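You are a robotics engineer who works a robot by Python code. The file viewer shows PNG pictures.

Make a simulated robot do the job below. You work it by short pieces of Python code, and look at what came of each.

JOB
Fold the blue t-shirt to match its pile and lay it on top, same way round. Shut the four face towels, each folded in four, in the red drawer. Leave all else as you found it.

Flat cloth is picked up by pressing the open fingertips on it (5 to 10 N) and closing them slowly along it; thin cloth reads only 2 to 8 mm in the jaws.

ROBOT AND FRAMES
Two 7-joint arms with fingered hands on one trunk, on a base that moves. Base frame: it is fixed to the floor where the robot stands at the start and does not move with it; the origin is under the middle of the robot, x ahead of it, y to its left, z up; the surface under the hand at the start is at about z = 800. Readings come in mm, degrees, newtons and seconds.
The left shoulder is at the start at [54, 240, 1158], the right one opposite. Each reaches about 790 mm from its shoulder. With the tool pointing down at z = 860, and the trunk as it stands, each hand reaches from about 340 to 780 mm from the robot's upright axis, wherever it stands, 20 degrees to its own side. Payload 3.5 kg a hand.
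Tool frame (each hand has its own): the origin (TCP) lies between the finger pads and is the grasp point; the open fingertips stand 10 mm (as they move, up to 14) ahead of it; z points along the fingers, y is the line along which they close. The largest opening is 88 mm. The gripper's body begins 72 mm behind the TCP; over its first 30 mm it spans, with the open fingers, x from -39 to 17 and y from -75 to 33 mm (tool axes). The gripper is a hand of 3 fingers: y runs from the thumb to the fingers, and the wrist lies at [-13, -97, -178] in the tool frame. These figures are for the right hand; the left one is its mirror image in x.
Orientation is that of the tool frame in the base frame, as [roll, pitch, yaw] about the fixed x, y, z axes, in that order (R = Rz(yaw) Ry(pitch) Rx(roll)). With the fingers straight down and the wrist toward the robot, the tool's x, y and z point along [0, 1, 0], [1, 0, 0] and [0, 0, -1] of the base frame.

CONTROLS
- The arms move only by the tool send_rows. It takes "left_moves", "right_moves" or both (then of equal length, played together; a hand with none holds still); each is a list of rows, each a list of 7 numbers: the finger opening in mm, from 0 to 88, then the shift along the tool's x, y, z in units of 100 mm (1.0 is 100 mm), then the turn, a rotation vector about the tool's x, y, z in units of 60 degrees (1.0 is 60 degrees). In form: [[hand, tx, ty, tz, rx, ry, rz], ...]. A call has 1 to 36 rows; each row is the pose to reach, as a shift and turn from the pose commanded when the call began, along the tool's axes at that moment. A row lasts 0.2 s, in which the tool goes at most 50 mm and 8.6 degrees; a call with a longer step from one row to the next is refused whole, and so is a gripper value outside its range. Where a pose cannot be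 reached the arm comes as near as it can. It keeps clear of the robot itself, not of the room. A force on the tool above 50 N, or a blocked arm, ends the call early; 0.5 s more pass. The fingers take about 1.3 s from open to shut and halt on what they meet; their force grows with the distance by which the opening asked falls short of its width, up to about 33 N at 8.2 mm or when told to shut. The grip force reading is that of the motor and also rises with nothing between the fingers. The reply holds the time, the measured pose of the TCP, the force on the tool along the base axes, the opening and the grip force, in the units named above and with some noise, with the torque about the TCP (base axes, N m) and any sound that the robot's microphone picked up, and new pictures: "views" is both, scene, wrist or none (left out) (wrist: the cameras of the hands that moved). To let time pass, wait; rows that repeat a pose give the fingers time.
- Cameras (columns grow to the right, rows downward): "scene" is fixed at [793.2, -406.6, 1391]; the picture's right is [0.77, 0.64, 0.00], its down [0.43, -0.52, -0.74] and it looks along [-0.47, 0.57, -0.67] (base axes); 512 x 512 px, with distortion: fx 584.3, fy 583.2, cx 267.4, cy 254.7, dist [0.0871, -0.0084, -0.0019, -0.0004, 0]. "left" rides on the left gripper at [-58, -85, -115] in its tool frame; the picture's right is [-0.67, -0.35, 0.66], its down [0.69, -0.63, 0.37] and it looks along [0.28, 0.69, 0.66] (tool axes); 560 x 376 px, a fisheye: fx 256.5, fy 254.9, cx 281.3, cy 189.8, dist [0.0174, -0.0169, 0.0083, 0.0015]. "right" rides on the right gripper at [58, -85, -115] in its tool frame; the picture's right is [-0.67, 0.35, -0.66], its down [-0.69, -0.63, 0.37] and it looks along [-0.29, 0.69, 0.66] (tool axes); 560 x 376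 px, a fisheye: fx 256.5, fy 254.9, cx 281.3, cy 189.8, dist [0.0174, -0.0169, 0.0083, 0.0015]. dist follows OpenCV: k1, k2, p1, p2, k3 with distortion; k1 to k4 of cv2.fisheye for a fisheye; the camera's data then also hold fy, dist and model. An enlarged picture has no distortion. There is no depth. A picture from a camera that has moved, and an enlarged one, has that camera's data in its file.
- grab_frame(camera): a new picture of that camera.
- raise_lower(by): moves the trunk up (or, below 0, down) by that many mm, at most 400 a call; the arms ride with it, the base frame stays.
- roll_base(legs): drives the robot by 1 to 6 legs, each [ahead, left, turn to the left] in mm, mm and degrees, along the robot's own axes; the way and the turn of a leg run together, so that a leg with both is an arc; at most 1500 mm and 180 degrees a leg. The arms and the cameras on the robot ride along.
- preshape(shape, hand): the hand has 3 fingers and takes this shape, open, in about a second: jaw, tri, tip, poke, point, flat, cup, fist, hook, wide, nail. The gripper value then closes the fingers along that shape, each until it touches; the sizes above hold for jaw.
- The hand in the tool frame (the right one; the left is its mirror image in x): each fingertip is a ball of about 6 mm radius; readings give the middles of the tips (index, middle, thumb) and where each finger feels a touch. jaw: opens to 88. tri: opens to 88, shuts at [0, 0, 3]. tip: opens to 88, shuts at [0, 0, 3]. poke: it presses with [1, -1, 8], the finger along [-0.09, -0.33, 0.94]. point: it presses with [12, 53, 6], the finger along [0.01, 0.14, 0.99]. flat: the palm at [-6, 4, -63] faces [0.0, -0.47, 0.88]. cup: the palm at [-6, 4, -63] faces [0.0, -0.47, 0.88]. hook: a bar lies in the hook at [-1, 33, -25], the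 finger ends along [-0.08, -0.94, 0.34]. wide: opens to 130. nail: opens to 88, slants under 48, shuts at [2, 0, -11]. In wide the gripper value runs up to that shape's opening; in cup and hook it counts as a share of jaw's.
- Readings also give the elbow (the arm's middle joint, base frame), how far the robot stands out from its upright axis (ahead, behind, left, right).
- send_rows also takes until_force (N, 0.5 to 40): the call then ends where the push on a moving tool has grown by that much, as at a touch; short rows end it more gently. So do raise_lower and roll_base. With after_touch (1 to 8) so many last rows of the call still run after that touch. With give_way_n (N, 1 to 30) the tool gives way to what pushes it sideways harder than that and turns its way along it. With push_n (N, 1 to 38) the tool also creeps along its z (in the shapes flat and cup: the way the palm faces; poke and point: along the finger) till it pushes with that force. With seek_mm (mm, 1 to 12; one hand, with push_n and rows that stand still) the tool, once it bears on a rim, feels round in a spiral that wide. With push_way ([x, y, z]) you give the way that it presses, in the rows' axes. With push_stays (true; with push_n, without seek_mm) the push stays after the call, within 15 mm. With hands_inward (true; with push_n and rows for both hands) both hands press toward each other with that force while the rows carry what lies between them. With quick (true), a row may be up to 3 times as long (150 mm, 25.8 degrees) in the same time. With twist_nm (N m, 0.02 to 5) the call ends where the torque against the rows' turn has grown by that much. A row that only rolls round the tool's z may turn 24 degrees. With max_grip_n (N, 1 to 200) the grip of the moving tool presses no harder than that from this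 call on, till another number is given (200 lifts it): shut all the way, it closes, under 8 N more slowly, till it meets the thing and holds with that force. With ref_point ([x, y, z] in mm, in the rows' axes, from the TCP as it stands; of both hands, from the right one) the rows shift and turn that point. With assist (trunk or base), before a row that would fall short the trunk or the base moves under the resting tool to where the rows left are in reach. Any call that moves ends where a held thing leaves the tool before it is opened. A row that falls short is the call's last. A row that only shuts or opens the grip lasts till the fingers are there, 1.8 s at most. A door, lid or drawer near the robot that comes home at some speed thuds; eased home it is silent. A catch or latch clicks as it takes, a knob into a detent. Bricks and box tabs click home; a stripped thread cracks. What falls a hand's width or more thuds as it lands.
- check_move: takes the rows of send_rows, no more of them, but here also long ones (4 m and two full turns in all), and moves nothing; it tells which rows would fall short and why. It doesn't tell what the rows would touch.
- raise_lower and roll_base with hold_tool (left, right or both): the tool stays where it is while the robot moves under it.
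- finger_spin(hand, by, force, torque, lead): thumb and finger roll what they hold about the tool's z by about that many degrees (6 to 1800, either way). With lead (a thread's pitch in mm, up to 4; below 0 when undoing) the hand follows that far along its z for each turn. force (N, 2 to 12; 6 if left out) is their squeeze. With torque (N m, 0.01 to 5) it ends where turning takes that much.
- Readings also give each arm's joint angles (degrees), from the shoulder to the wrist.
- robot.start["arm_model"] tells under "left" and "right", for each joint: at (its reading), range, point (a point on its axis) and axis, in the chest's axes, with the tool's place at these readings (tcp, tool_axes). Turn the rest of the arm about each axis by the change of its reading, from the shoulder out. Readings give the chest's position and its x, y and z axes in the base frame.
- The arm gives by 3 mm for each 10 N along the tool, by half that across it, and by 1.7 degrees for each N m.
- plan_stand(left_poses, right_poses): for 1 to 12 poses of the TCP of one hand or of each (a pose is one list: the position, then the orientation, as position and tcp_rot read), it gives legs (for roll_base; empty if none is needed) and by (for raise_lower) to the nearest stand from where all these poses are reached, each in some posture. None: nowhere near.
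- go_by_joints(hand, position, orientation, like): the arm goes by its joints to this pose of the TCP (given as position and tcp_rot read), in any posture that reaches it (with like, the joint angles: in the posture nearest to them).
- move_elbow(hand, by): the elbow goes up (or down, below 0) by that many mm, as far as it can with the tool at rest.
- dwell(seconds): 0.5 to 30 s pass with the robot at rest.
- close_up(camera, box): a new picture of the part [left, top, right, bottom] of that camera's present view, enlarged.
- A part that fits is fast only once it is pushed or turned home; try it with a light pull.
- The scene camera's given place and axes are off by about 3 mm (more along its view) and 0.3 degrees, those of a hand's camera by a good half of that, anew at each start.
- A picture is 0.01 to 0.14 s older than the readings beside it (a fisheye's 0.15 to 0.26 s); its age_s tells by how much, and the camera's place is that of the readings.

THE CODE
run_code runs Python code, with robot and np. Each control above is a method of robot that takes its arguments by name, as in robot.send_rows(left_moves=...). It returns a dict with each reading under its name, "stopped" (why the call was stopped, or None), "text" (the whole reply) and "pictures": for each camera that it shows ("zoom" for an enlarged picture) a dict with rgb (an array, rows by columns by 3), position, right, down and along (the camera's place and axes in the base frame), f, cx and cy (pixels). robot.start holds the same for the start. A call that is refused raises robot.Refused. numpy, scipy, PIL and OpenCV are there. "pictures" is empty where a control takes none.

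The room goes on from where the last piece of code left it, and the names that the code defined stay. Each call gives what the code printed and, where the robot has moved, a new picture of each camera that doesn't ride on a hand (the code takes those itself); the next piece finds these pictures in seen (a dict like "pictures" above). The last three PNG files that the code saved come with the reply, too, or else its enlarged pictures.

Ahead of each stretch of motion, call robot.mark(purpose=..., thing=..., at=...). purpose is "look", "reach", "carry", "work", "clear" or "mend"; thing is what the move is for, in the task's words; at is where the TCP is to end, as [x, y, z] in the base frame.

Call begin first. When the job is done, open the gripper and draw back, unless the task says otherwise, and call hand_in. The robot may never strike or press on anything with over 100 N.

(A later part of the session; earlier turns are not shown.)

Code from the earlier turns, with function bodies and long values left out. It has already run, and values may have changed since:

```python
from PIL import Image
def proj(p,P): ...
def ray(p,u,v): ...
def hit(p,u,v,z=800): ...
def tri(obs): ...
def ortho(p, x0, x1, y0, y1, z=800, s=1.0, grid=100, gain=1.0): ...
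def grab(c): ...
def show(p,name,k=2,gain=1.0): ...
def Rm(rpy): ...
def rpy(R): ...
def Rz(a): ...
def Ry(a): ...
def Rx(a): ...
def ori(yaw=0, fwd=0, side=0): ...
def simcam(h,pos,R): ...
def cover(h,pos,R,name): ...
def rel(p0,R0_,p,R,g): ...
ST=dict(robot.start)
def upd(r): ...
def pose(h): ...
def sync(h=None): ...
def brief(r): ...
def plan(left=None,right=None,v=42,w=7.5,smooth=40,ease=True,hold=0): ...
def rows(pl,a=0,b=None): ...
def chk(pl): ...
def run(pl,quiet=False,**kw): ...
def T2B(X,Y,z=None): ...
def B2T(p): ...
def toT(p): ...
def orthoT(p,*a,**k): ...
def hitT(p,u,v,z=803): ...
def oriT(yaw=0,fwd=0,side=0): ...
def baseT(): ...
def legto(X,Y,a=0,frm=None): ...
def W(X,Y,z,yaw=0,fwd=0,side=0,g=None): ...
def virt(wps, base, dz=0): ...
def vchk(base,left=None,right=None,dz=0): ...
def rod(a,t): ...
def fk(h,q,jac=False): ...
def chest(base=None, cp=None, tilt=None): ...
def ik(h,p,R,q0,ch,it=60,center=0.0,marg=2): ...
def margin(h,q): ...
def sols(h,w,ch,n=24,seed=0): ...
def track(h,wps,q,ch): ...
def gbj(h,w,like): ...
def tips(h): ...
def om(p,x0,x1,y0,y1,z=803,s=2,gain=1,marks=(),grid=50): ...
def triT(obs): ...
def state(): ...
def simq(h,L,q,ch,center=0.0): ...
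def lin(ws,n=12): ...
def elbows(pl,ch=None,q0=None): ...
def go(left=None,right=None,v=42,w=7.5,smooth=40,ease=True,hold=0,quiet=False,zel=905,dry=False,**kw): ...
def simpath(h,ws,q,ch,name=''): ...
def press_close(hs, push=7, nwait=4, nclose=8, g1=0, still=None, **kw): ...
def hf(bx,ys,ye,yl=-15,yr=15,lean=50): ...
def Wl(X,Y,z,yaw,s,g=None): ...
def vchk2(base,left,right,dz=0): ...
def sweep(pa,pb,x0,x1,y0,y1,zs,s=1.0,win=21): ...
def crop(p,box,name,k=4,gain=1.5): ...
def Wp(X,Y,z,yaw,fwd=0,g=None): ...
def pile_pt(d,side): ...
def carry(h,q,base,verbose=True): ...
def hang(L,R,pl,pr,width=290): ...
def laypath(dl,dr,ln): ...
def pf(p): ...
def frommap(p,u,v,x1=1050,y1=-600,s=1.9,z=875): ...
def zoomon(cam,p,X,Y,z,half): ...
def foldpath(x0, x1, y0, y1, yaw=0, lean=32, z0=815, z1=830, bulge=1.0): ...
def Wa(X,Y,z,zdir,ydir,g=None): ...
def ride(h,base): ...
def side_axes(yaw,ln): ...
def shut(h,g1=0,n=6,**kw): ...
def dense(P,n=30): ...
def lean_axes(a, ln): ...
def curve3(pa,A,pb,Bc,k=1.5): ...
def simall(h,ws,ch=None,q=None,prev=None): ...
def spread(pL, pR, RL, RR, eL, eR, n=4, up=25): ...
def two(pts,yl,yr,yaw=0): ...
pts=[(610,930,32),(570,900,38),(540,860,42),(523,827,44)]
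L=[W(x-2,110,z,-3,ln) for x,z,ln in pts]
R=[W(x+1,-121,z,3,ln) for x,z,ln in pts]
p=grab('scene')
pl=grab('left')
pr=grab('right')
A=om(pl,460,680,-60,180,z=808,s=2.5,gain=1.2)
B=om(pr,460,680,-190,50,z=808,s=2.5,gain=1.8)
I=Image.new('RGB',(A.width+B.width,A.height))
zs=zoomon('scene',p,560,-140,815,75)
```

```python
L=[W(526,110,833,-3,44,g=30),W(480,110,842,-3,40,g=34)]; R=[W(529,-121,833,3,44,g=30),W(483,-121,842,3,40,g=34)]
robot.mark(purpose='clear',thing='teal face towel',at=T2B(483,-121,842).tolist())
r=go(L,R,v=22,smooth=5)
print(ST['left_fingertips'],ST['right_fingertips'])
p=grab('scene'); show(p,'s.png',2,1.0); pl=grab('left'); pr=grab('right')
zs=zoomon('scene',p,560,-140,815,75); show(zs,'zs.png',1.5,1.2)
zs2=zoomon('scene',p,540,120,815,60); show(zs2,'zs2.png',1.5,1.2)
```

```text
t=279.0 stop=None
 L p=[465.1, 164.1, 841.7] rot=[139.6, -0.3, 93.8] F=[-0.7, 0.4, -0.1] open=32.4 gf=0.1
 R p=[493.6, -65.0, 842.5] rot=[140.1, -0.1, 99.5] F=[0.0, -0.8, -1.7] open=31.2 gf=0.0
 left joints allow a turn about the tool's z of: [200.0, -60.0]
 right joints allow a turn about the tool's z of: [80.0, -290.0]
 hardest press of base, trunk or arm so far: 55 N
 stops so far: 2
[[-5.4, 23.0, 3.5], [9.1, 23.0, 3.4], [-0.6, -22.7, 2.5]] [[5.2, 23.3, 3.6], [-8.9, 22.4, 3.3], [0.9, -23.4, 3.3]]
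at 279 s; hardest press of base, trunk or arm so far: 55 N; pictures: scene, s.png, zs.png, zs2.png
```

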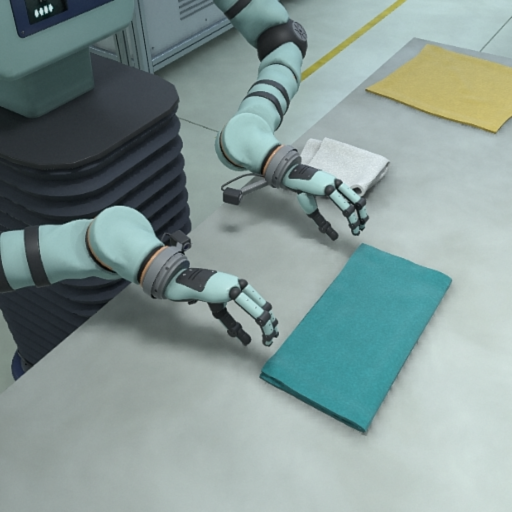

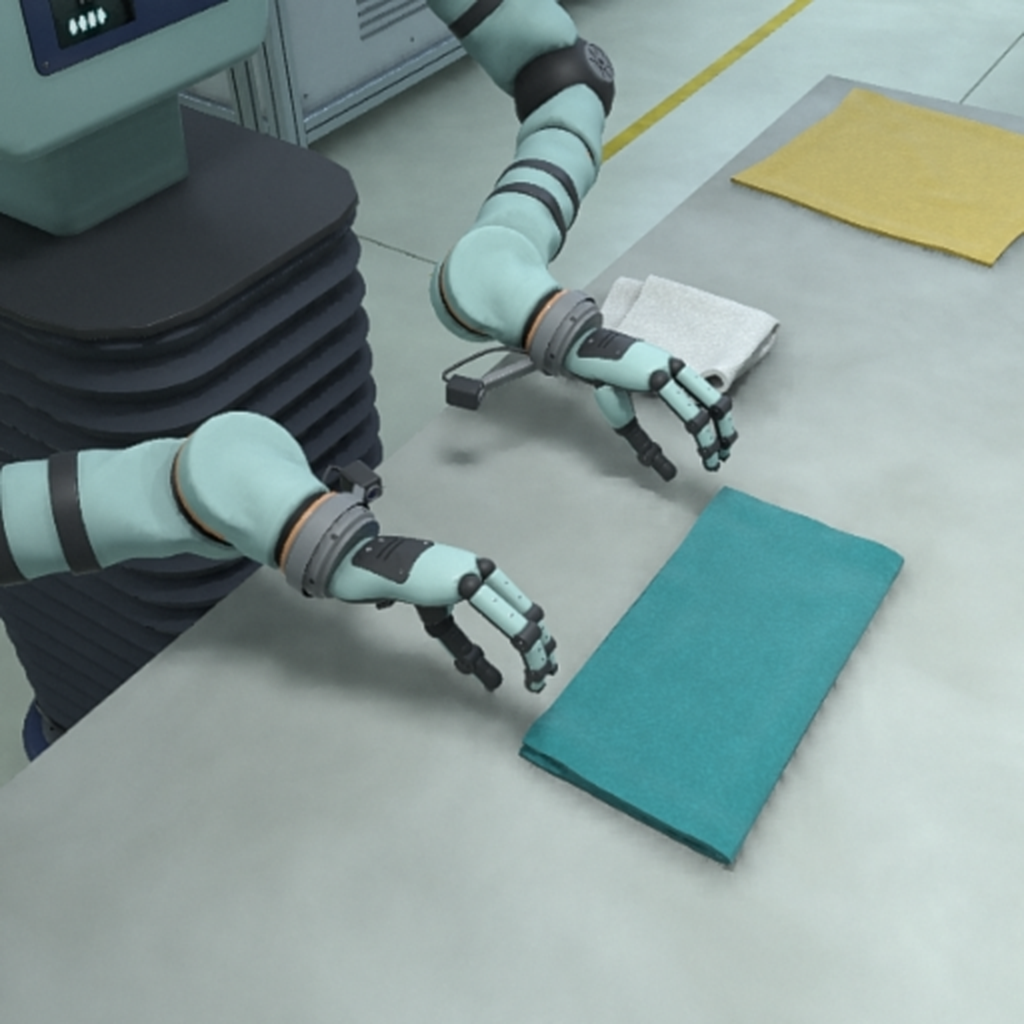

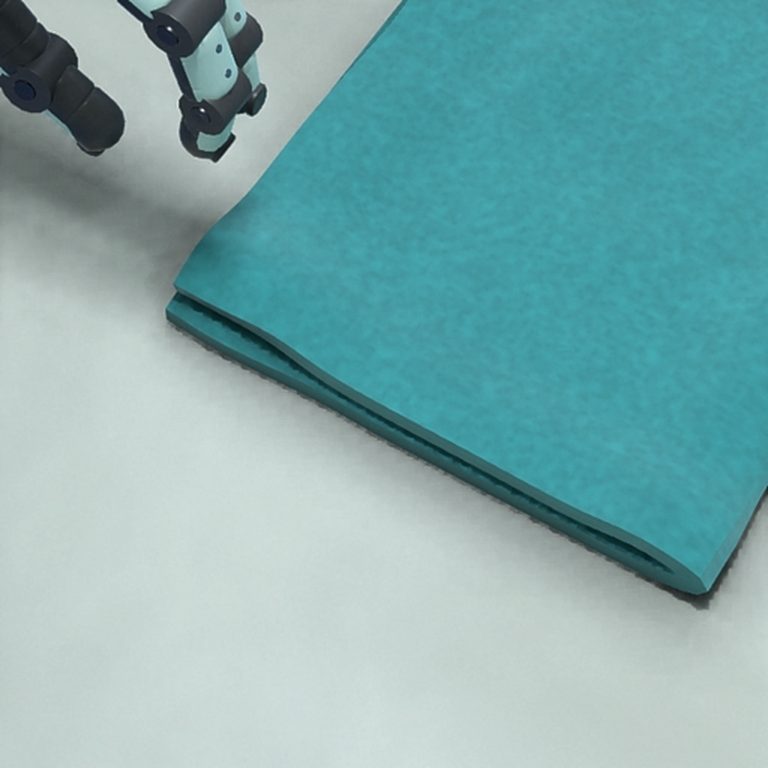

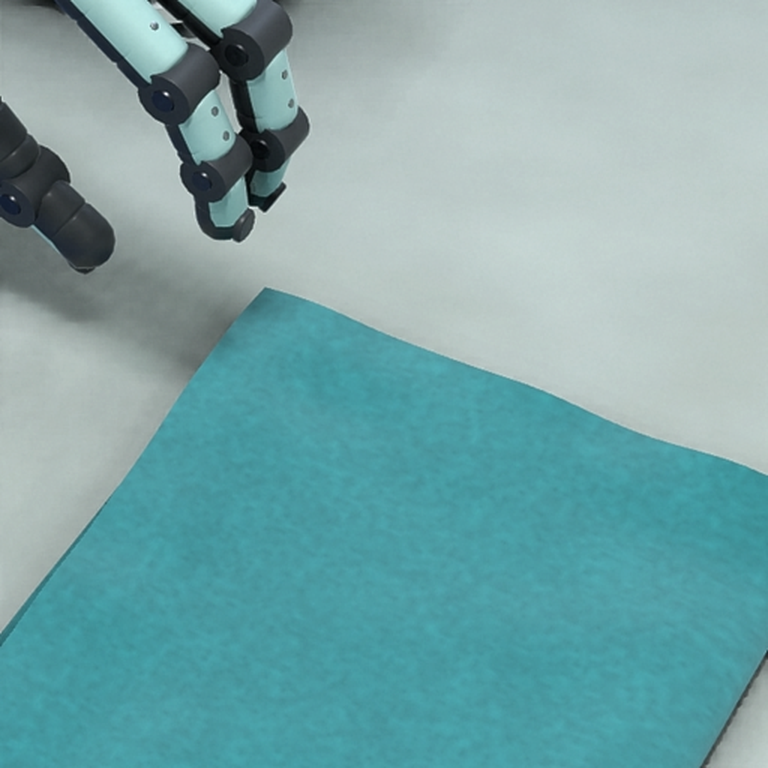

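```python
L=[W(490,90,885,-25,25,g=44),W(550,-20,895,-70,6,g=52),W(570,-105,858,-90,0,g=52)]
R=[W(465,-160,885,5,30,g=44),W(430,-250,930,10,15,g=44),W(420,-290,950,12,10,g=44)]
pl_=go(L,R,dry=True)
fp=foldpath(570,570,-85,75,yaw=-90,lean=36,z0=818,z1=838)
simall('left',L+[W(570,-105,822,-90)]+fp)
```

```text
left hand would fall short: row 12, 13, 14 (row 12: the arm is stretched; short by 25.0 mm and 6.0 degrees; the last pose is in reach with the trunk moved by -200.0 mm; with assist the robot looks for a place from which the rows are in reach) 14 rows
  left {'zmin': 956, 'last': array([ 282.,  262., 1057.]), 'err': 312, 'marg': 2, 'wrist': 927, 'q': array([ 80.,  -2., 123.,   4., -76., -73., -30.])}
  right {'zmin': None, 'last': array([  59., -455., 1204.]), 'err': 0, 'marg': 21, 'wrist': 927, 'q': array([ 33.,  98., -43., 119.,  65., -35.,  54.])}
[490.  90. 885.] left {'zmin': 958, 'last': array([ 248.,  438., 1037.]), 'err': 0, 'marg': 40, 'wrist': 930, 'q': array([ 60.,  39., -69., 104.,  22., -62.,  89.])}
[550. -20. 895.] left {'zmin': 1064, 'last': array([ 306.,  262., 1145.]), 'err': 0, 'marg': 18, 'wrist': 1016, 'q': array([ 93.,  13., -96.,  41., 146., -42., -35.])}
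[ 570. -105.  858.] left {'zmin': 958, 'last': array([  38.,   59., 1369.]), 'err': 756, 'marg': 2, 'wrist': 1058, 'q': array([ 168.,  -21.,   -2.,    4.,  162.,   72., -170.])}
[ 570. -105.  822.] left {'zmin': None, 'last': array([  40.,   63., 1374.]), 'err': 701, 'marg': 2, 'wrist': 1521, 'q': array([ 168.,  -21.,   11.,    4.,  162.,  116., -170.])}
[570. -82. 833.] left {'zmin': None, 'last': array([  39.,   62., 1373.]), 'err': 700, 'marg': 2, 'wrist': 1521, 'q': array([ 168.,  -21.,   10.,    4.,  162.,  117., -170.])}
[570. -69. 858.] left {'zmin': None, 'last': array([  39.,   62., 1373.]), 'err': 694, 'marg': 2, 'wrist': 1521, 'q': array([ 168.,  -21.,    9.,    4.,  162.,  116., -170.])}
[570. -42. 886.] left {'zmin': None, 'last': array([  39.,   61., 1372.]), 'err': 677, 'marg': 2, 'wrist': 1520, 'q': array([ 168.,  -21.,    8.,    4.,  162.,  116., -170.])}
[570.  -5. 900.] left {'zmin': None, 'last': array([  38.,   61., 1371.]), 'err': 667, 'marg': 2, 'wrist': 1520, 'q': array([ 168.,  -21.,    5.,    4.,  162.,  116., -170.])}
[570.  30. 890.] left {'zmin': None, 'last': array([  38.,   60., 1370.]), 'err': 688, 'marg': 2, 'wrist': 1519, 'q': array([ 168.,  -21.,    3.,    4.,  162.,  117., -170.])}
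[570.  59. 865.] left {'zmin': None, 'last': array([  38.,   60., 1370.]), 'err': 717, 'marg': 2, 'wrist': 1519, 'q': array([ 168.,  -21.,    1.,    4.,  162.,  119., -170.])}
[570.  75. 838.] left {'zmin': None, 'last': array([  38.,   59., 1369.]), 'err': 743, 'marg': 2, 'wrist': 1518, 'q': array([ 168.,  -21.,    0.,    4.,  162.,  120., -170.])}
at 279 s; hardest press of base, trunk or arm so far: 55 N; pictures: scene
```

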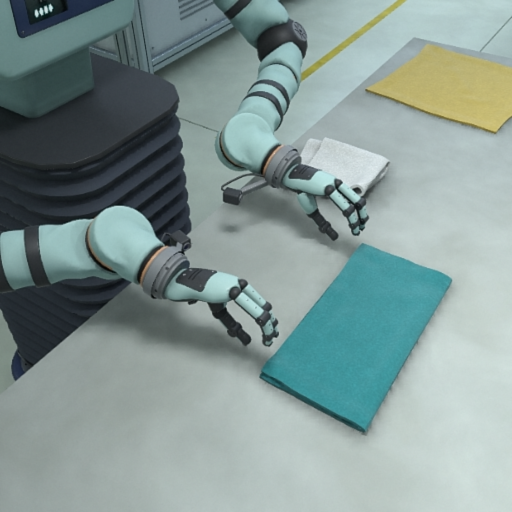

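```python
nb=(8,55,0); b0=baseT(); dx,dy=nb[0]-b0[0],nb[1]-b0[1]
L=[W(485,90,885,-25,25,g=44),W(500,0,895,-70,6,g=52),W(570-dx,-105-dy,865,-90,0,g=52)]
R=[W(465,-160,885,5,30,g=44),W(425,-240,930,10,15,g=44),W(400,-270,950,12,10,g=44)]
pl_=go(L,R,dry=True)
q=elbows(pl_)['left']['q']
simall('left',[W(570,-105,822,-90)]+fp,chest(nb),q,W(570,-105,865,-90))
```

```text
left hand would fall short: row 14 (row 14: the arm is stretched; short by 9.0 mm and 2.0 degrees; the last pose is in reach with the trunk moved by -150.0 mm; with assist the robot looks for a place from which the rows are in reach) 14 rows
  left {'zmin': 956, 'last': array([ 281.,  203., 1102.]), 'err': 26, 'marg': 22, 'wrist': 927, 'q': array([ 87.,  -1., -79.,  27., 136., -63., -44.])}
  right {'zmin': None, 'last': array([  53., -456., 1207.]), 'err': 0, 'marg': 19, 'wrist': 927, 'q': array([ 29.,  99., -39., 125.,  59., -38.,  63.])}
[ 570. -105.  822.] left {'zmin': 1085, 'last': array([ 291.,   85., 1109.]), 'err': 243, 'marg': 2, 'wrist': 999, 'q': array([ 91., -21., -64.,   4., 157., -90., -82.])}
[570. -82. 833.] left {'zmin': 1060, 'last': array([ 341.,  142., 1155.]), 'err': 255, 'marg': 2, 'wrist': 1012, 'q': array([ 94., -11.,  11.,   4.,  60., -62., -65.])}
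[570. -69. 858.] left {'zmin': 1076, 'last': array([ 343.,  158., 1120.]), 'err': 70, 'marg': 2, 'wrist': 1017, 'q': array([ 87., -10.,  13.,   4.,  61., -76., -57.])}
[570. -42. 886.] left {'zmin': 1121, 'last': array([ 353.,  179., 1125.]), 'err': 20, 'marg': 2, 'wrist': 1030, 'q': array([ 87.,  -5.,  10.,   4.,  75., -83., -60.])}
[570.  -5. 900.] left {'zmin': 1117, 'last': array([ 362.,  210., 1117.]), 'err': 31, 'marg': 2, 'wrist': 1024, 'q': array([ 84.,   0.,   7.,   4.,  93., -91., -65.])}
[570.  30. 890.] left {'zmin': 1095, 'last': array([ 363.,  240., 1095.]), 'err': 32, 'marg': 2, 'wrist': 984, 'q': array([ 79.,   5.,   7.,   4., 106., -97., -72.])}
[570.  59. 865.] left {'zmin': 1072, 'last': array([ 358.,  261., 1072.]), 'err': 30, 'marg': 2, 'wrist': 940, 'q': array([  73.,    7.,    7.,    4.,  114., -101.,  -78.])}
[570.  75. 838.] left {'zmin': 1059, 'last': array([ 353.,  270., 1059.]), 'err': 21, 'marg': 2, 'wrist': 916, 'q': array([  70.,    8.,    6.,    4.,  115., -100.,  -81.])}
at 279 s; hardest press of base, trunk or arm so far: 55 N; pictures: scene
```

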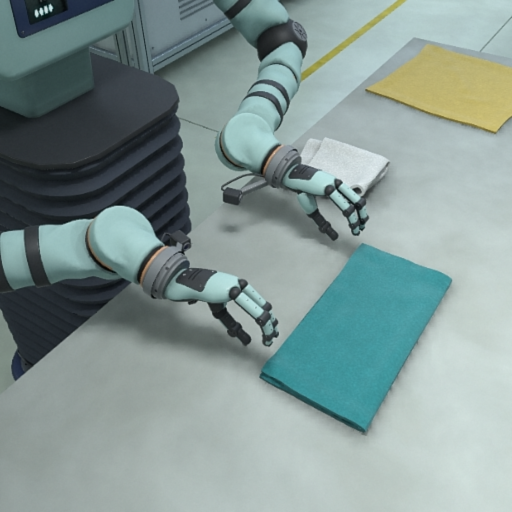

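```python
nb=(8,-100,0); b0=baseT(); dx,dy=nb[0]-b0[0],nb[1]-b0[1]
L=[W(482,105,875,-20,25,g=44),W(570-dx,-105-dy,865,-90,0,g=52)]
R=[W(470,-135,875,5,30,g=44),W(420,-200,940,10,12,g=44)]
pl_=go(L,R,dry=True)
q=elbows(pl_)['left']['q']
simall('left',[W(570,-105,822,-90)]+fp,chest(nb),q,W(570,-105,865,-90))
```

```text
every row is in reach 14 rows
  left {'zmin': 955, 'last': array([ 307.,  266., 1218.]), 'err': 0, 'marg': 2, 'wrist': 928, 'q': array([ 109.,   16., -145.,   57.,   17.,   49.,   65.])}
  right {'zmin': None, 'last': array([  96., -444., 1119.]), 'err': 0, 'marg': 16, 'wrist': 927, 'q': array([ 32.,  80., -35., 128.,  54., -62.,  74.])}
[ 570. -105.  822.] left {'zmin': 1177, 'last': array([ 375.,   81., 1177.]), 'err': 0, 'marg': 2, 'wrist': 1000, 'q': array([ 102.,   13., -145.,   50.,   16.,   49.,   64.])}
[570. -82. 833.] left {'zmin': 1180, 'last': array([ 377.,  101., 1192.]), 'err': 0, 'marg': 2, 'wrist': 1001, 'q': array([ 104.,   17., -144.,   55.,   16.,   49.,   61.])}
[570. -69. 858.] left {'zmin': 1196, 'last': array([ 377.,  124., 1212.]), 'err': 0, 'marg': 3, 'wrist': 1013, 'q': array([ 106.,   23., -142.,   60.,   17.,   50.,   57.])}
[570. -42. 886.] left {'zmin': 1215, 'last': array([ 374.,  165., 1224.]), 'err': 0, 'marg': 6, 'wrist': 1031, 'q': array([ 106.,   31., -138.,   64.,   17.,   54.,   50.])}
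[570.  -5. 900.] left {'zmin': 1212, 'last': array([ 367.,  210., 1212.]), 'err': 0, 'marg': 9, 'wrist': 1032, 'q': array([ 101.,   39., -134.,   64.,   16.,   63.,   40.])}
[570.  30. 890.] left {'zmin': 1175, 'last': array([ 360.,  237., 1175.]), 'err': 0, 'marg': 13, 'wrist': 996, 'q': array([  93.,   42., -130.,   57.,   13.,   76.,   31.])}
[570.  59. 865.] left {'zmin': 1125, 'last': array([ 353.,  241., 1125.]), 'err': 0, 'marg': 17, 'wrist': 952, 'q': array([  83.,   40., -127.,   44.,   10.,   90.,   24.])}
[570.  75. 838.] left {'zmin': 1088, 'last': array([ 348.,  230., 1088.]), 'err': 0, 'marg': 20, 'wrist': 925, 'q': array([  77.,   36., -127.,   32.,    7.,   97.,   22.])}
at 279 s; hardest press of base, trunk or arm so far: 55 N; pictures: scene
```

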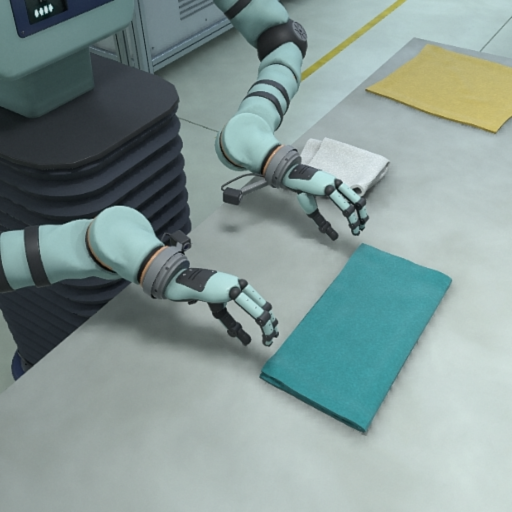

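```python
for L in ([W(485,105,890,-20,30,g=44),W(495,90,900,-70,20,g=52),W(570-dx,-105-dy,868,-90,0,g=52)],
          [W(485,105,890,-10,10,g=44),W(495,90,900,-50,0,g=52),W(570-dx,-105-dy,868,-90,0,g=52)]):
    R=[W(470,-135,880,5,30,g=44),W(440,-170,920,8,20,g=44),W(420,-200,940,10,12,g=44)]
    pl_=go(L,R,dry=True)
    q=elbows(pl_)['left']['q']
    simall('left',[W(570,-105,822,-90)]+fp[2::2],chest(nb),q,W(570,-105,868,-90))
```

```text
every row is in reach 15 rows
  left {'zmin': 956, 'last': array([ 308.,  273., 1218.]), 'err': 0, 'marg': 5, 'wrist': 929, 'q': array([ 109.,   17., -142.,   57.,   12.,   48.,   67.])}
  right {'zmin': None, 'last': array([  96., -443., 1118.]), 'err': 0, 'marg': 16, 'wrist': 929, 'q': array([ 32.,  80., -35., 128.,  55., -62.,  74.])}
[ 570. -105.  822.] left {'zmin': 1175, 'last': array([ 376.,   87., 1175.]), 'err': 0, 'marg': 5, 'wrist': 1000, 'q': array([ 102.,   14., -142.,   50.,   12.,   48.,   66.])}
[570. -42. 886.] left {'zmin': 1185, 'last': array([ 374.,  172., 1220.]), 'err': 0, 'marg': 7, 'wrist': 1007, 'q': array([ 104.,   32., -135.,   64.,   13.,   53.,   52.])}
[570.  30. 890.] left {'zmin': 1170, 'last': array([ 358.,  242., 1170.]), 'err': 0, 'marg': 13, 'wrist': 996, 'q': array([  91.,   43., -127.,   57.,   10.,   75.,   33.])}
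[570.  75. 838.] left {'zmin': 1087, 'last': array([ 347.,  232., 1087.]), 'err': 0, 'marg': 21, 'wrist': 925, 'q': array([  77.,   36., -124.,   32.,    4.,   97.,   23.])}
every row is in reach 16 rows
  left {'zmin': 952, 'last': array([ 285.,  345., 1058.]), 'err': 0, 'marg': 40, 'wrist': 932, 'q': array([ 70.,  22., -51.,  58., 112., -79., -32.])}
  right {'zmin': None, 'last': array([  96., -443., 1118.]), 'err': 0, 'marg': 16, 'wrist': 925, 'q': array([ 32.,  80., -35., 128.,  55., -62.,  74.])}
[ 570. -105.  822.] left {'zmin': 1039, 'last': array([ 345.,  148., 1039.]), 'err': 0, 'marg': 41, 'wrist': 1000, 'q': array([ 67.,  18., -51.,  50., 110., -76., -39.])}
[570. -42. 886.] left {'zmin': 1038, 'last': array([ 330.,  224., 1040.]), 'err': 0, 'marg': 42, 'wrist': 1007, 'q': array([ 62.,  31., -42.,  64., 122., -81., -41.])}
[570.  30. 890.] left {'zmin': 1016, 'last': array([ 301.,  257., 1016.]), 'err': 0, 'marg': 22, 'wrist': 996, 'q': array([ 53.,  35., -29.,  56., 142., -91., -57.])}
[570.  75. 838.] left {'zmin': 1009, 'last': array([ 310.,  234., 1013.]), 'err': 0, 'marg': 12, 'wrist': 925, 'q': array([  54.,   30.,  -25.,   32.,  152., -105.,  -70.])}
at 279 s; hardest press of base, trunk or arm so far: 55 N; pictures: scene
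```

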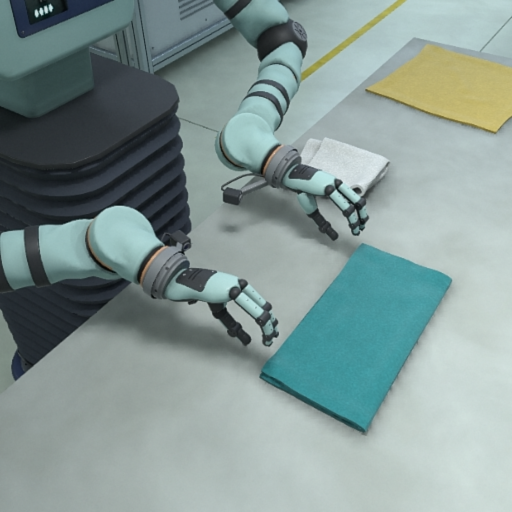

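```python
robot.mark(purpose='reach',thing='teal face towel',at=T2B(570,-105,868).tolist())
r=go(L,R,w=8,quiet=True)
r=upd(robot.roll_base(legs=[legto(*nb)])); sync(); brief(r); state()
p=grab('scene'); pl=grab('left')
om(pl,470,680,-200,20,z=809,s=3,gain=1.1,marks=tips('left')).save('m.png'); print(np.round(tips('left'),1))
```

```text
t=284.9 stop=None
 L p=[579.5, -39.6, 868.2] rot=[179.8, 0.4, 6.4] F=[-0.3, 0.6, 0.7] open=51.1 gf=0.1
 R p=[529.1, -324.2, 940.3] rot=[167.8, 0.1, 106.5] F=[0.2, 0.8, 0.3] open=43.2 gf=0.0
 hardest press of base, trunk or arm so far: 55 N
 stops so far: 2
base [  10.3 -102.2    0.4] chest local [  10.6   -3.1 1167.3] tilt 7.0 travel [-244.0, 211.0] out [630.0, 260.0, 340.0, 590.0]
  left T [ 571.3 -104.9  868.2] elbow [ 352.1  166.2 1055. ] [69.0, 22.3, -49.7, 58.8, 111.4, -80.4, -30.8]
  right T [ 489.  -382.   940.3] elbow [ 163.1 -626.5 1117. ] [30.6, 79.8, -33.0, 128.8, 54.5, -63.4, 74.2]
[[ 566.4 -137.   864.7]
 [ 581.1 -137.2  863.4]
 [ 572.4  -73.7  865.1]]
at 285 s; hardest press of base, trunk or arm so far: 55 N; pictures: scene, m.png
```

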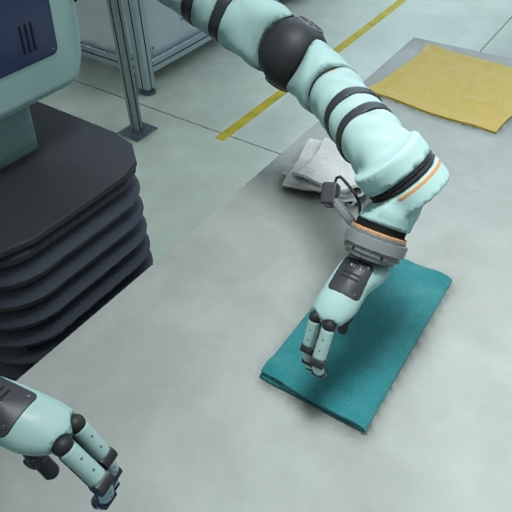

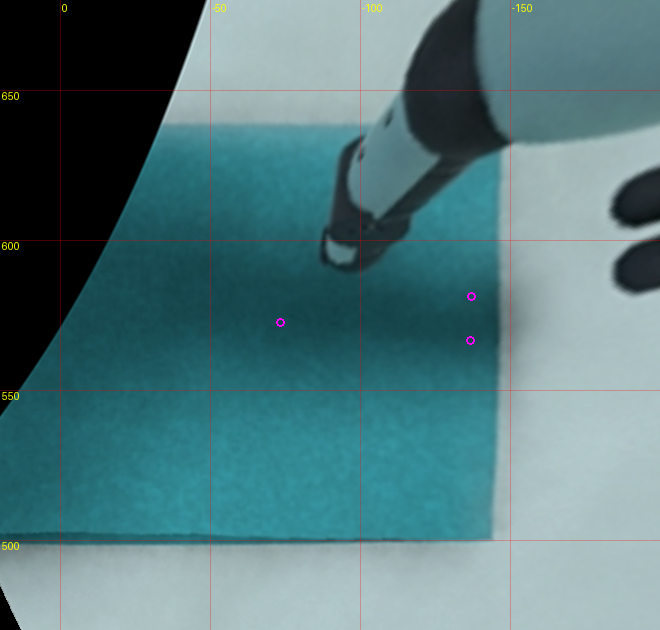

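```python
robot.mark(purpose='reach',thing='teal face towel',at=T2B(569,-108,820).tolist())
r=go([W(568,-108,822,-90)],v=25,quiet=True)
r=press_close(['left'],push=9,g1=2,still='thumb',max_grip_n=22)
print(B2T(ST['left_position']))
p=grab('scene'); zs=zoomon('scene',p,570,-110,820,70); show(zs,'zs.png',1.6,1.2)
```

```text
t=288.6 stop=None
 L p=[573.5, -21.0, 815.2] rot=[179.8, 0.1, 6.5] F=[-2.5, -2.0, 9.3] open=13.7 gf=22.4
 R p=[528.5, -324.1, 940.5] rot=[167.8, 0.1, 106.5] F=[0.6, 0.9, 1.2] open=43.2 gf=0.1
 left joints allow a turn about the tool's z of: [20.0, -170.0]
 hardest press of base, trunk or arm so far: 55 N
 stops so far: 2
[567.4 -85.8 815.2]
at 289 s; hardest press of base, trunk or arm so far: 55 N; pictures: scene, zs.png
```

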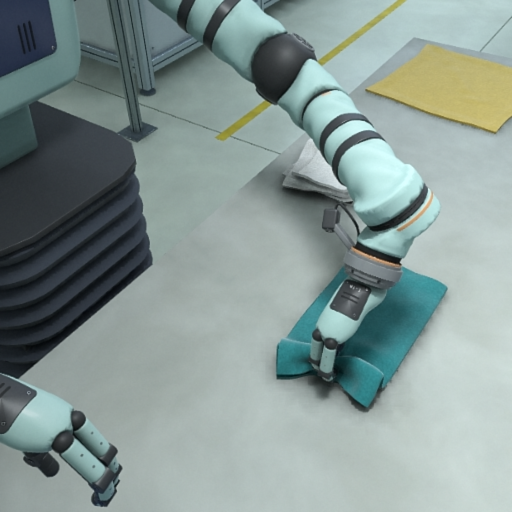

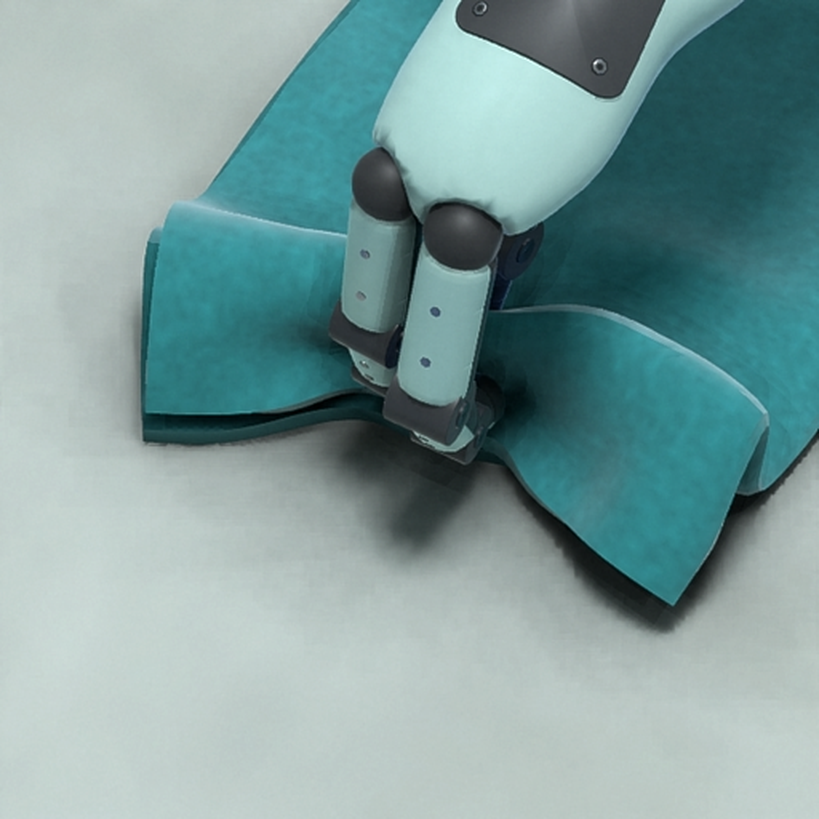

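```python
om(p,460,680,-160,180,z=809,s=2.5).save('m.png')
```

```text
at 289 s; hardest press of base, trunk or arm so far: 55 N; pictures: m.png
```

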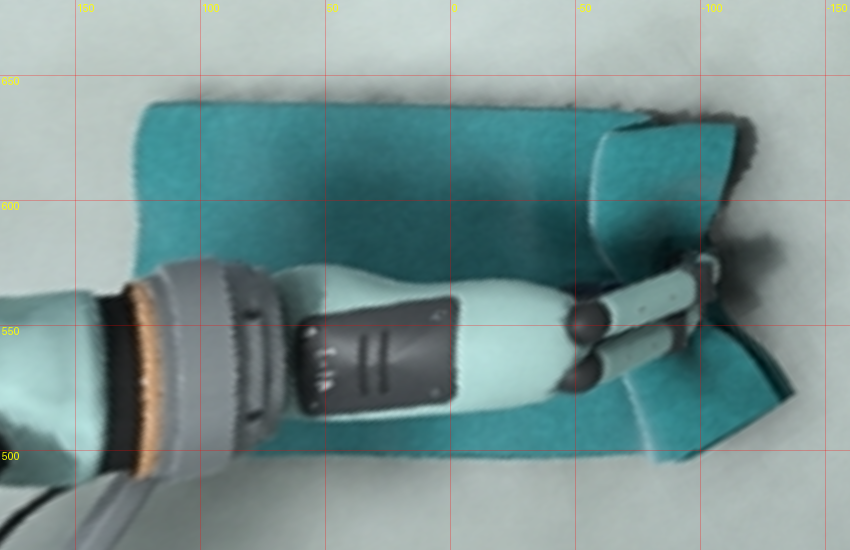

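```python
fp=foldpath(568,569,-86,50,yaw=-90,lean=36,z0=818,z1=838)
robot.mark(purpose='work',thing='teal face towel',at=T2B(569,50,838).tolist())
r=go(fp,v=26)
p=grab('scene'); om(p,460,680,-100,180,z=812,s=2.5).save('m.png'); zs=zoomon('scene',p,570,40,820,75); show(zs,'zs.png',1.6,1.2)
pl=grab('left'); show(pl,'l.png',1.6,1.2)
```

```text
t=290.8 stop=None
 L p=[559.6, 117.1, 836.6] rot=[144.1, 0.0, 6.7] F=[-1.8, 0.9, 1.3] open=7.2 gf=21.7
 R p=[529.0, -323.4, 940.6] rot=[167.8, 0.1, 106.5] F=[1.1, 1.9, 0.2] open=43.2 gf=0.0
 left joints allow a turn about the tool's z of: [10.0, -70.0]
 hardest press of base, trunk or arm so far: 55 N
 stops so far: 2
at 291 s; hardest press of base, trunk or arm so far: 55 N; pictures: scene, m.png, zs.png, l.png
```

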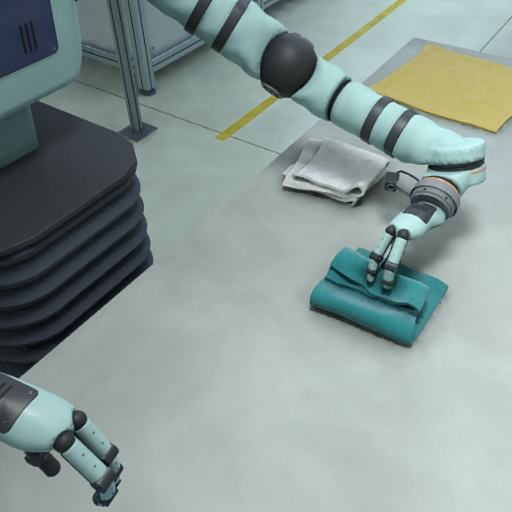

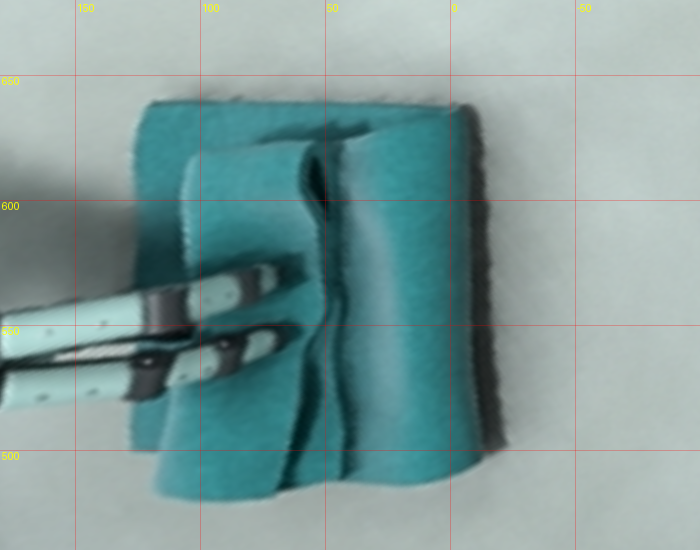

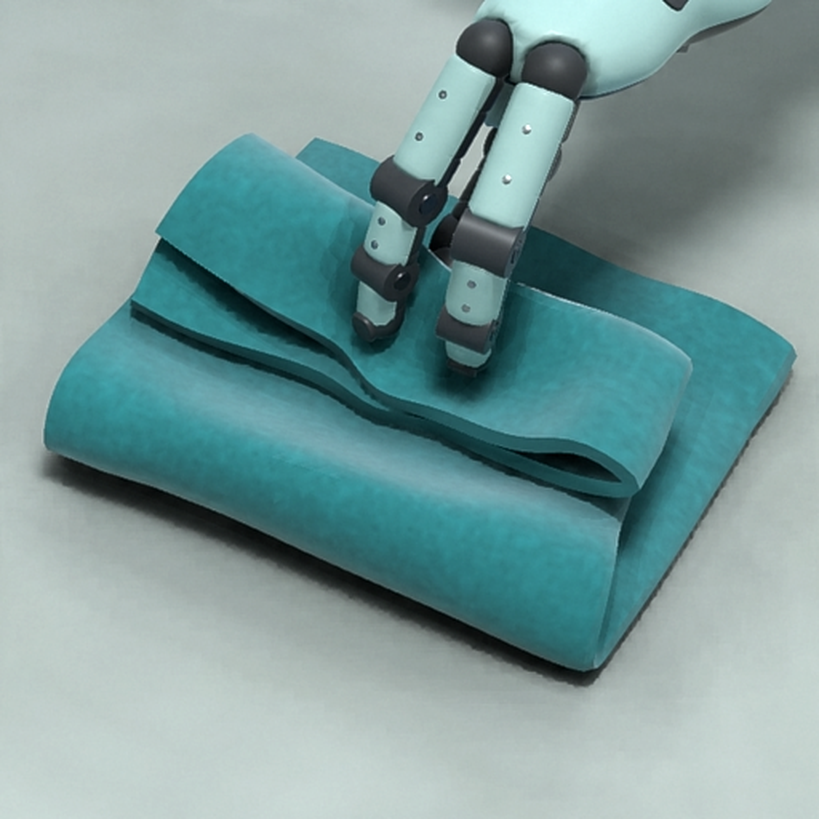

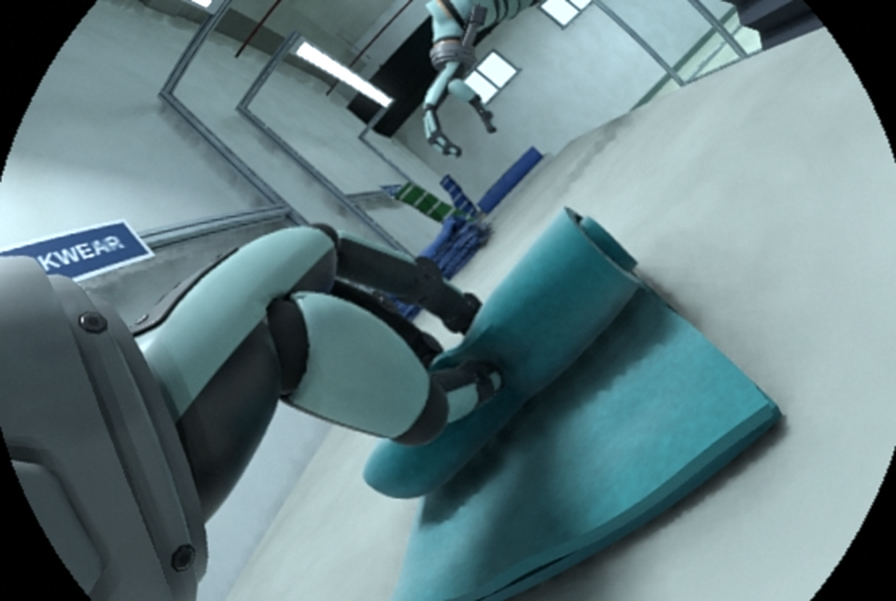

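```python
Lw=[W(569,54,839,-90,34,g=26),W(569,56,885,-82,15,g=50),W(570,5,885,-40,0,g=70),W(570,-10,860,-8,0),W(570,-10,837,-5,0),W(570,50,832,-5),W(570,140,829,-5),W(568,155,880,-5),W(540,170,930,-5,0,g=46)]
pl_=go(Lw,None,v=28,smooth=12,dry=True)
robot.mark(purpose='work',thing='teal face towel, edge stroked flat',at=T2B(570,140,829).tolist())
r=go(Lw,None,v=28,smooth=12); state()
p=grab('scene'); om(p,460,680,-100,180,z=815,s=2.5).save('m.png'); zs=zoomon('scene',p,570,60,820,75); show(zs,'zs.png',1.6,1.2)
pl=grab('left'); show(pl,'l.png',1.6,1.2)
```

```text
every row is in reach 26 rows
  left {'zmin': 1001, 'last': array([ 232.,  384., 1106.]), 'err': 0, 'marg': 17, 'wrist': 926, 'q': array([ 50.,  69., -44., 111.,  73., -77.,  70.])}
t=296.5 stop=None
 L p=[516.5, 230.0, 930.7] rot=[180.0, -0.3, 91.2] F=[0.7, 0.0, -0.1] open=49.2 gf=0.2
 R p=[529.0, -323.2, 940.4] rot=[167.8, 0.1, 106.5] F=[1.4, 1.9, 0.5] open=43.2 gf=0.1
 left joints allow a turn about the tool's z of: [140.0, -70.0]
 hardest press of base, trunk or arm so far: 55 N
 stops so far: 2
base [  10.2 -102.     0.4] chest local [   9.8   -1.6 1167.4] tilt 6.9 travel [-244.0, 211.0] out [590.0, 260.0, 560.0, 590.0]
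  left T [539.2 170.1 930.7] elbow [ 226.5  379.8 1080. ] [44.2, 65.1, -35.3, 111.3, 73.2, -83.2, 68.2]
  right T [ 489.  -381.   940.4] elbow [ 163.2 -625.5 1117. ] [30.7, 79.7, -33.1, 128.5, 54.5, -63.3, 74.0]
at 296 s; hardest press of base, trunk or arm so far: 55 N; pictures: scene, m.png, zs.png, l.png
```

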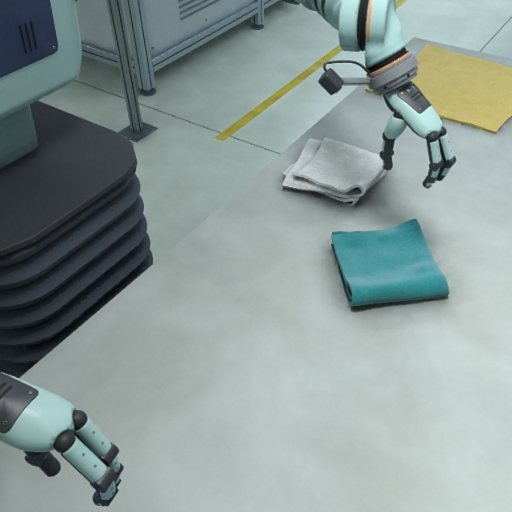

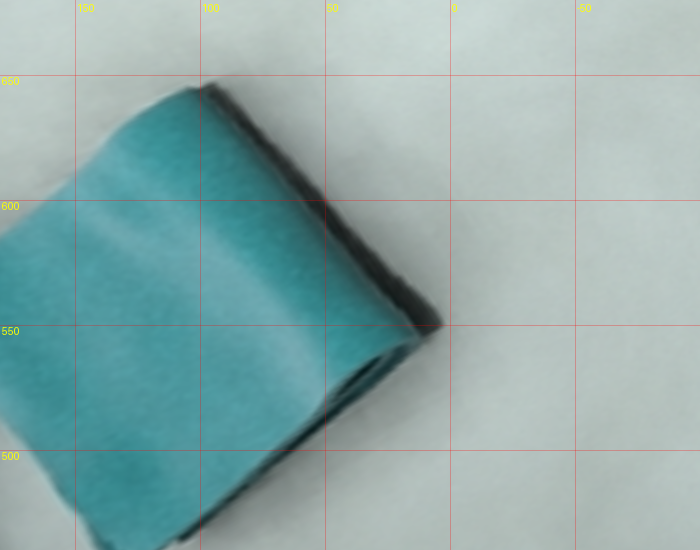

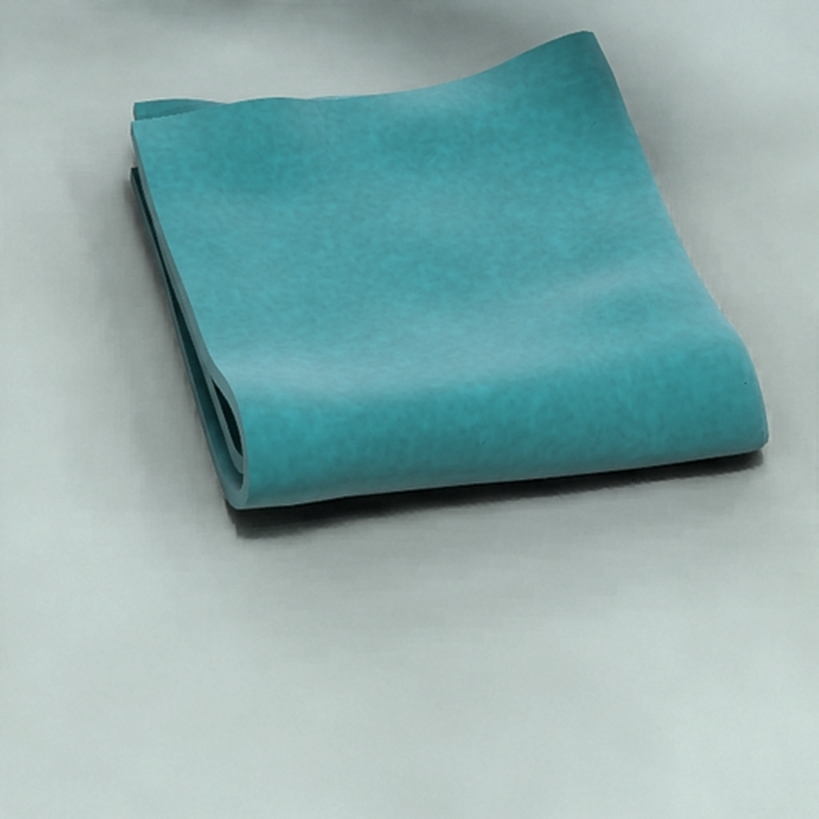

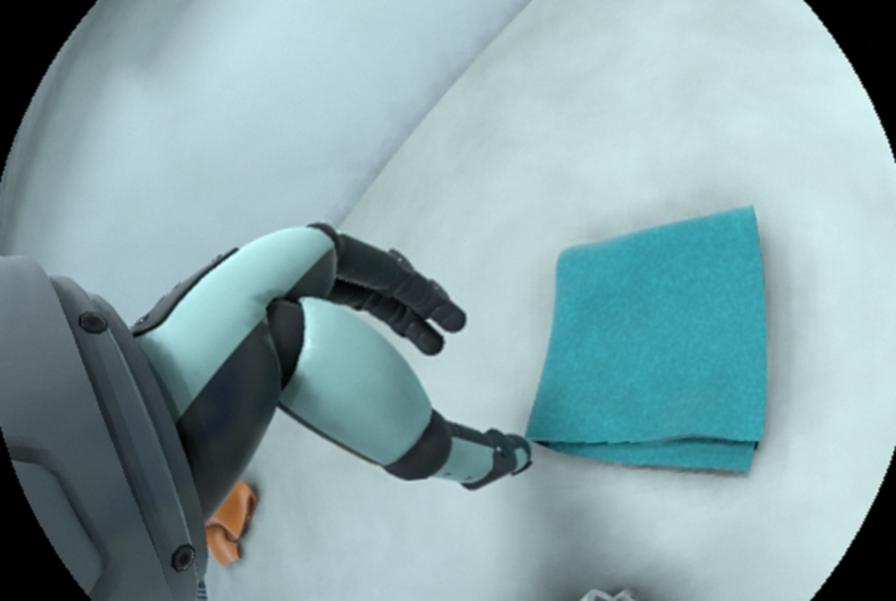

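```python
om(pl,420,680,-20,260,z=820,s=2.5,gain=1.1).save('m.png'); zl=zoomon('left',pl,550,110,820,100); show(zl,'zl.png',1.5,1.1)
om(p,240,640,520,920,z=805,s=2).save('y.png')
```

```text
at 296 s; hardest press of base, trunk or arm so far: 55 N; pictures: m.png, zl.png, y.png
```

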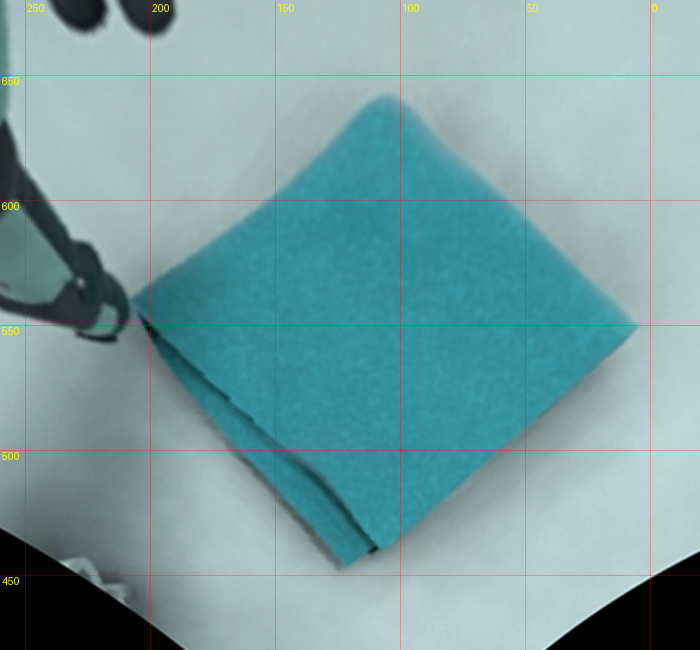

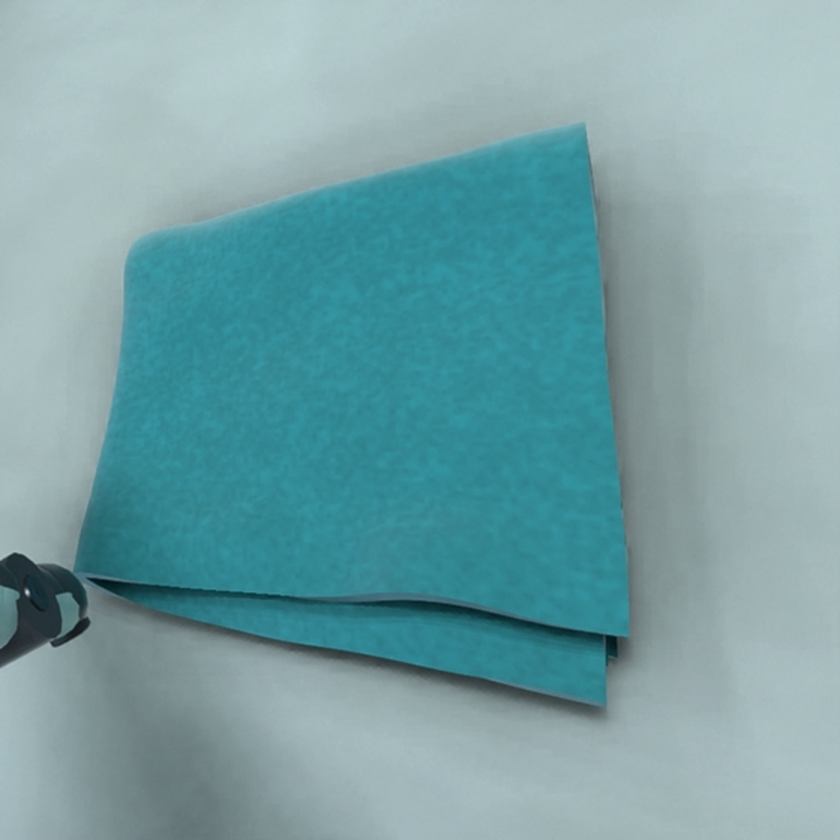

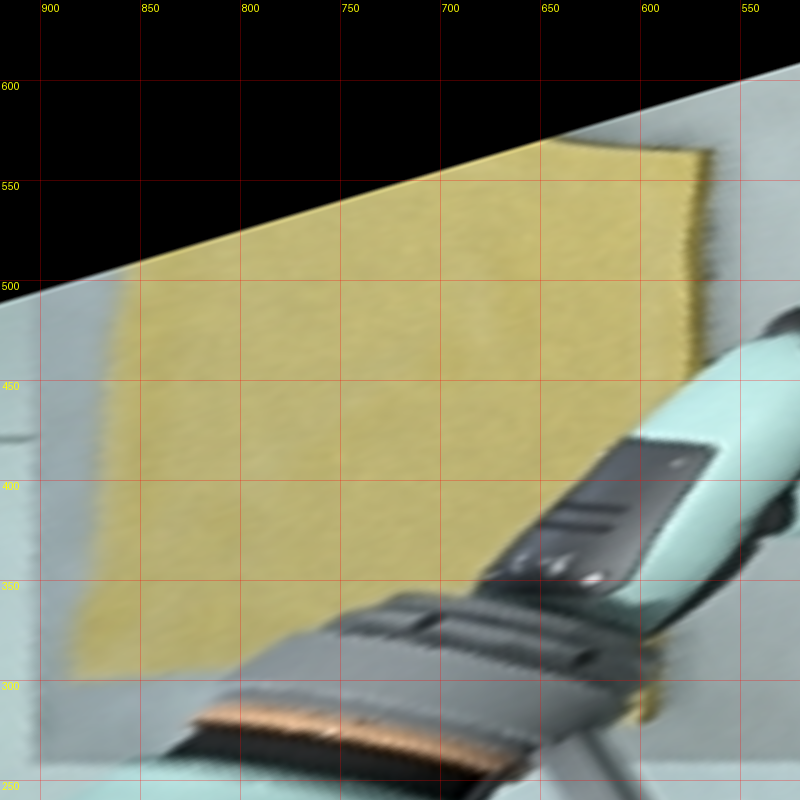

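```python
robot.mark(purpose='reach',thing='yellow face towel, far corners',at=T2B(535,578,815).tolist())
r=upd(robot.roll_base(legs=[legto(-105,745,-5)])); sync(); brief(r); state()
p=grab('scene'); pl=grab('left'); pr=grab('right')
A=om(pl,250,950,500,920,z=805,s=1.4,gain=1.1); B=om(pr,250,950,500,920,z=805,s=1.4,gain=1.6)
def side(*ims):
    I=Image.new('RGB',(sum(i.width for i in ims),max(i.height for i in ims))); x=0
    for i in ims: I.paste(i,(x,0)); x+=i.width
    return I
side(A,B).save('m.png'); show(pl,'l.png',1.6,1.1); show(pr,'r.png',1.6,1.6)
```

```text
t=301.5 stop=None
 L p=[332.0, 1026.6, 930.4] rot=[-180.0, -0.2, 85.9] F=[-1.2, 0.8, -0.1] open=45.8 gf=0.0
 R p=[293.4, 475.0, 940.8] rot=[167.8, 0.1, 101.3] F=[-0.4, -0.3, -0.4] open=43.2 gf=0.0
 hardest press of base, trunk or arm so far: 55 N
 stops so far: 2
base [-103.9  759.6   -5.2] chest local [   7.6   -1.  1167.4] tilt 6.9 travel [-244.0, 211.0] out [590.0, 260.0, 560.0, 590.0]
  left T [446.1 982.4 930.4] elbow [ 154.  1219.4 1080. ] [44.3, 64.9, -35.3, 111.1, 73.2, -83.3, 68.2]
  right T [345.3 438.7 940.8] elbow [  -1.7  223.6 1117. ] [30.7, 79.7, -33.1, 128.6, 54.5, -63.3, 74.1]
at 302 s; hardest press of base, trunk or arm so far: 55 N; pictures: scene, m.png, l.png, r.png
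```

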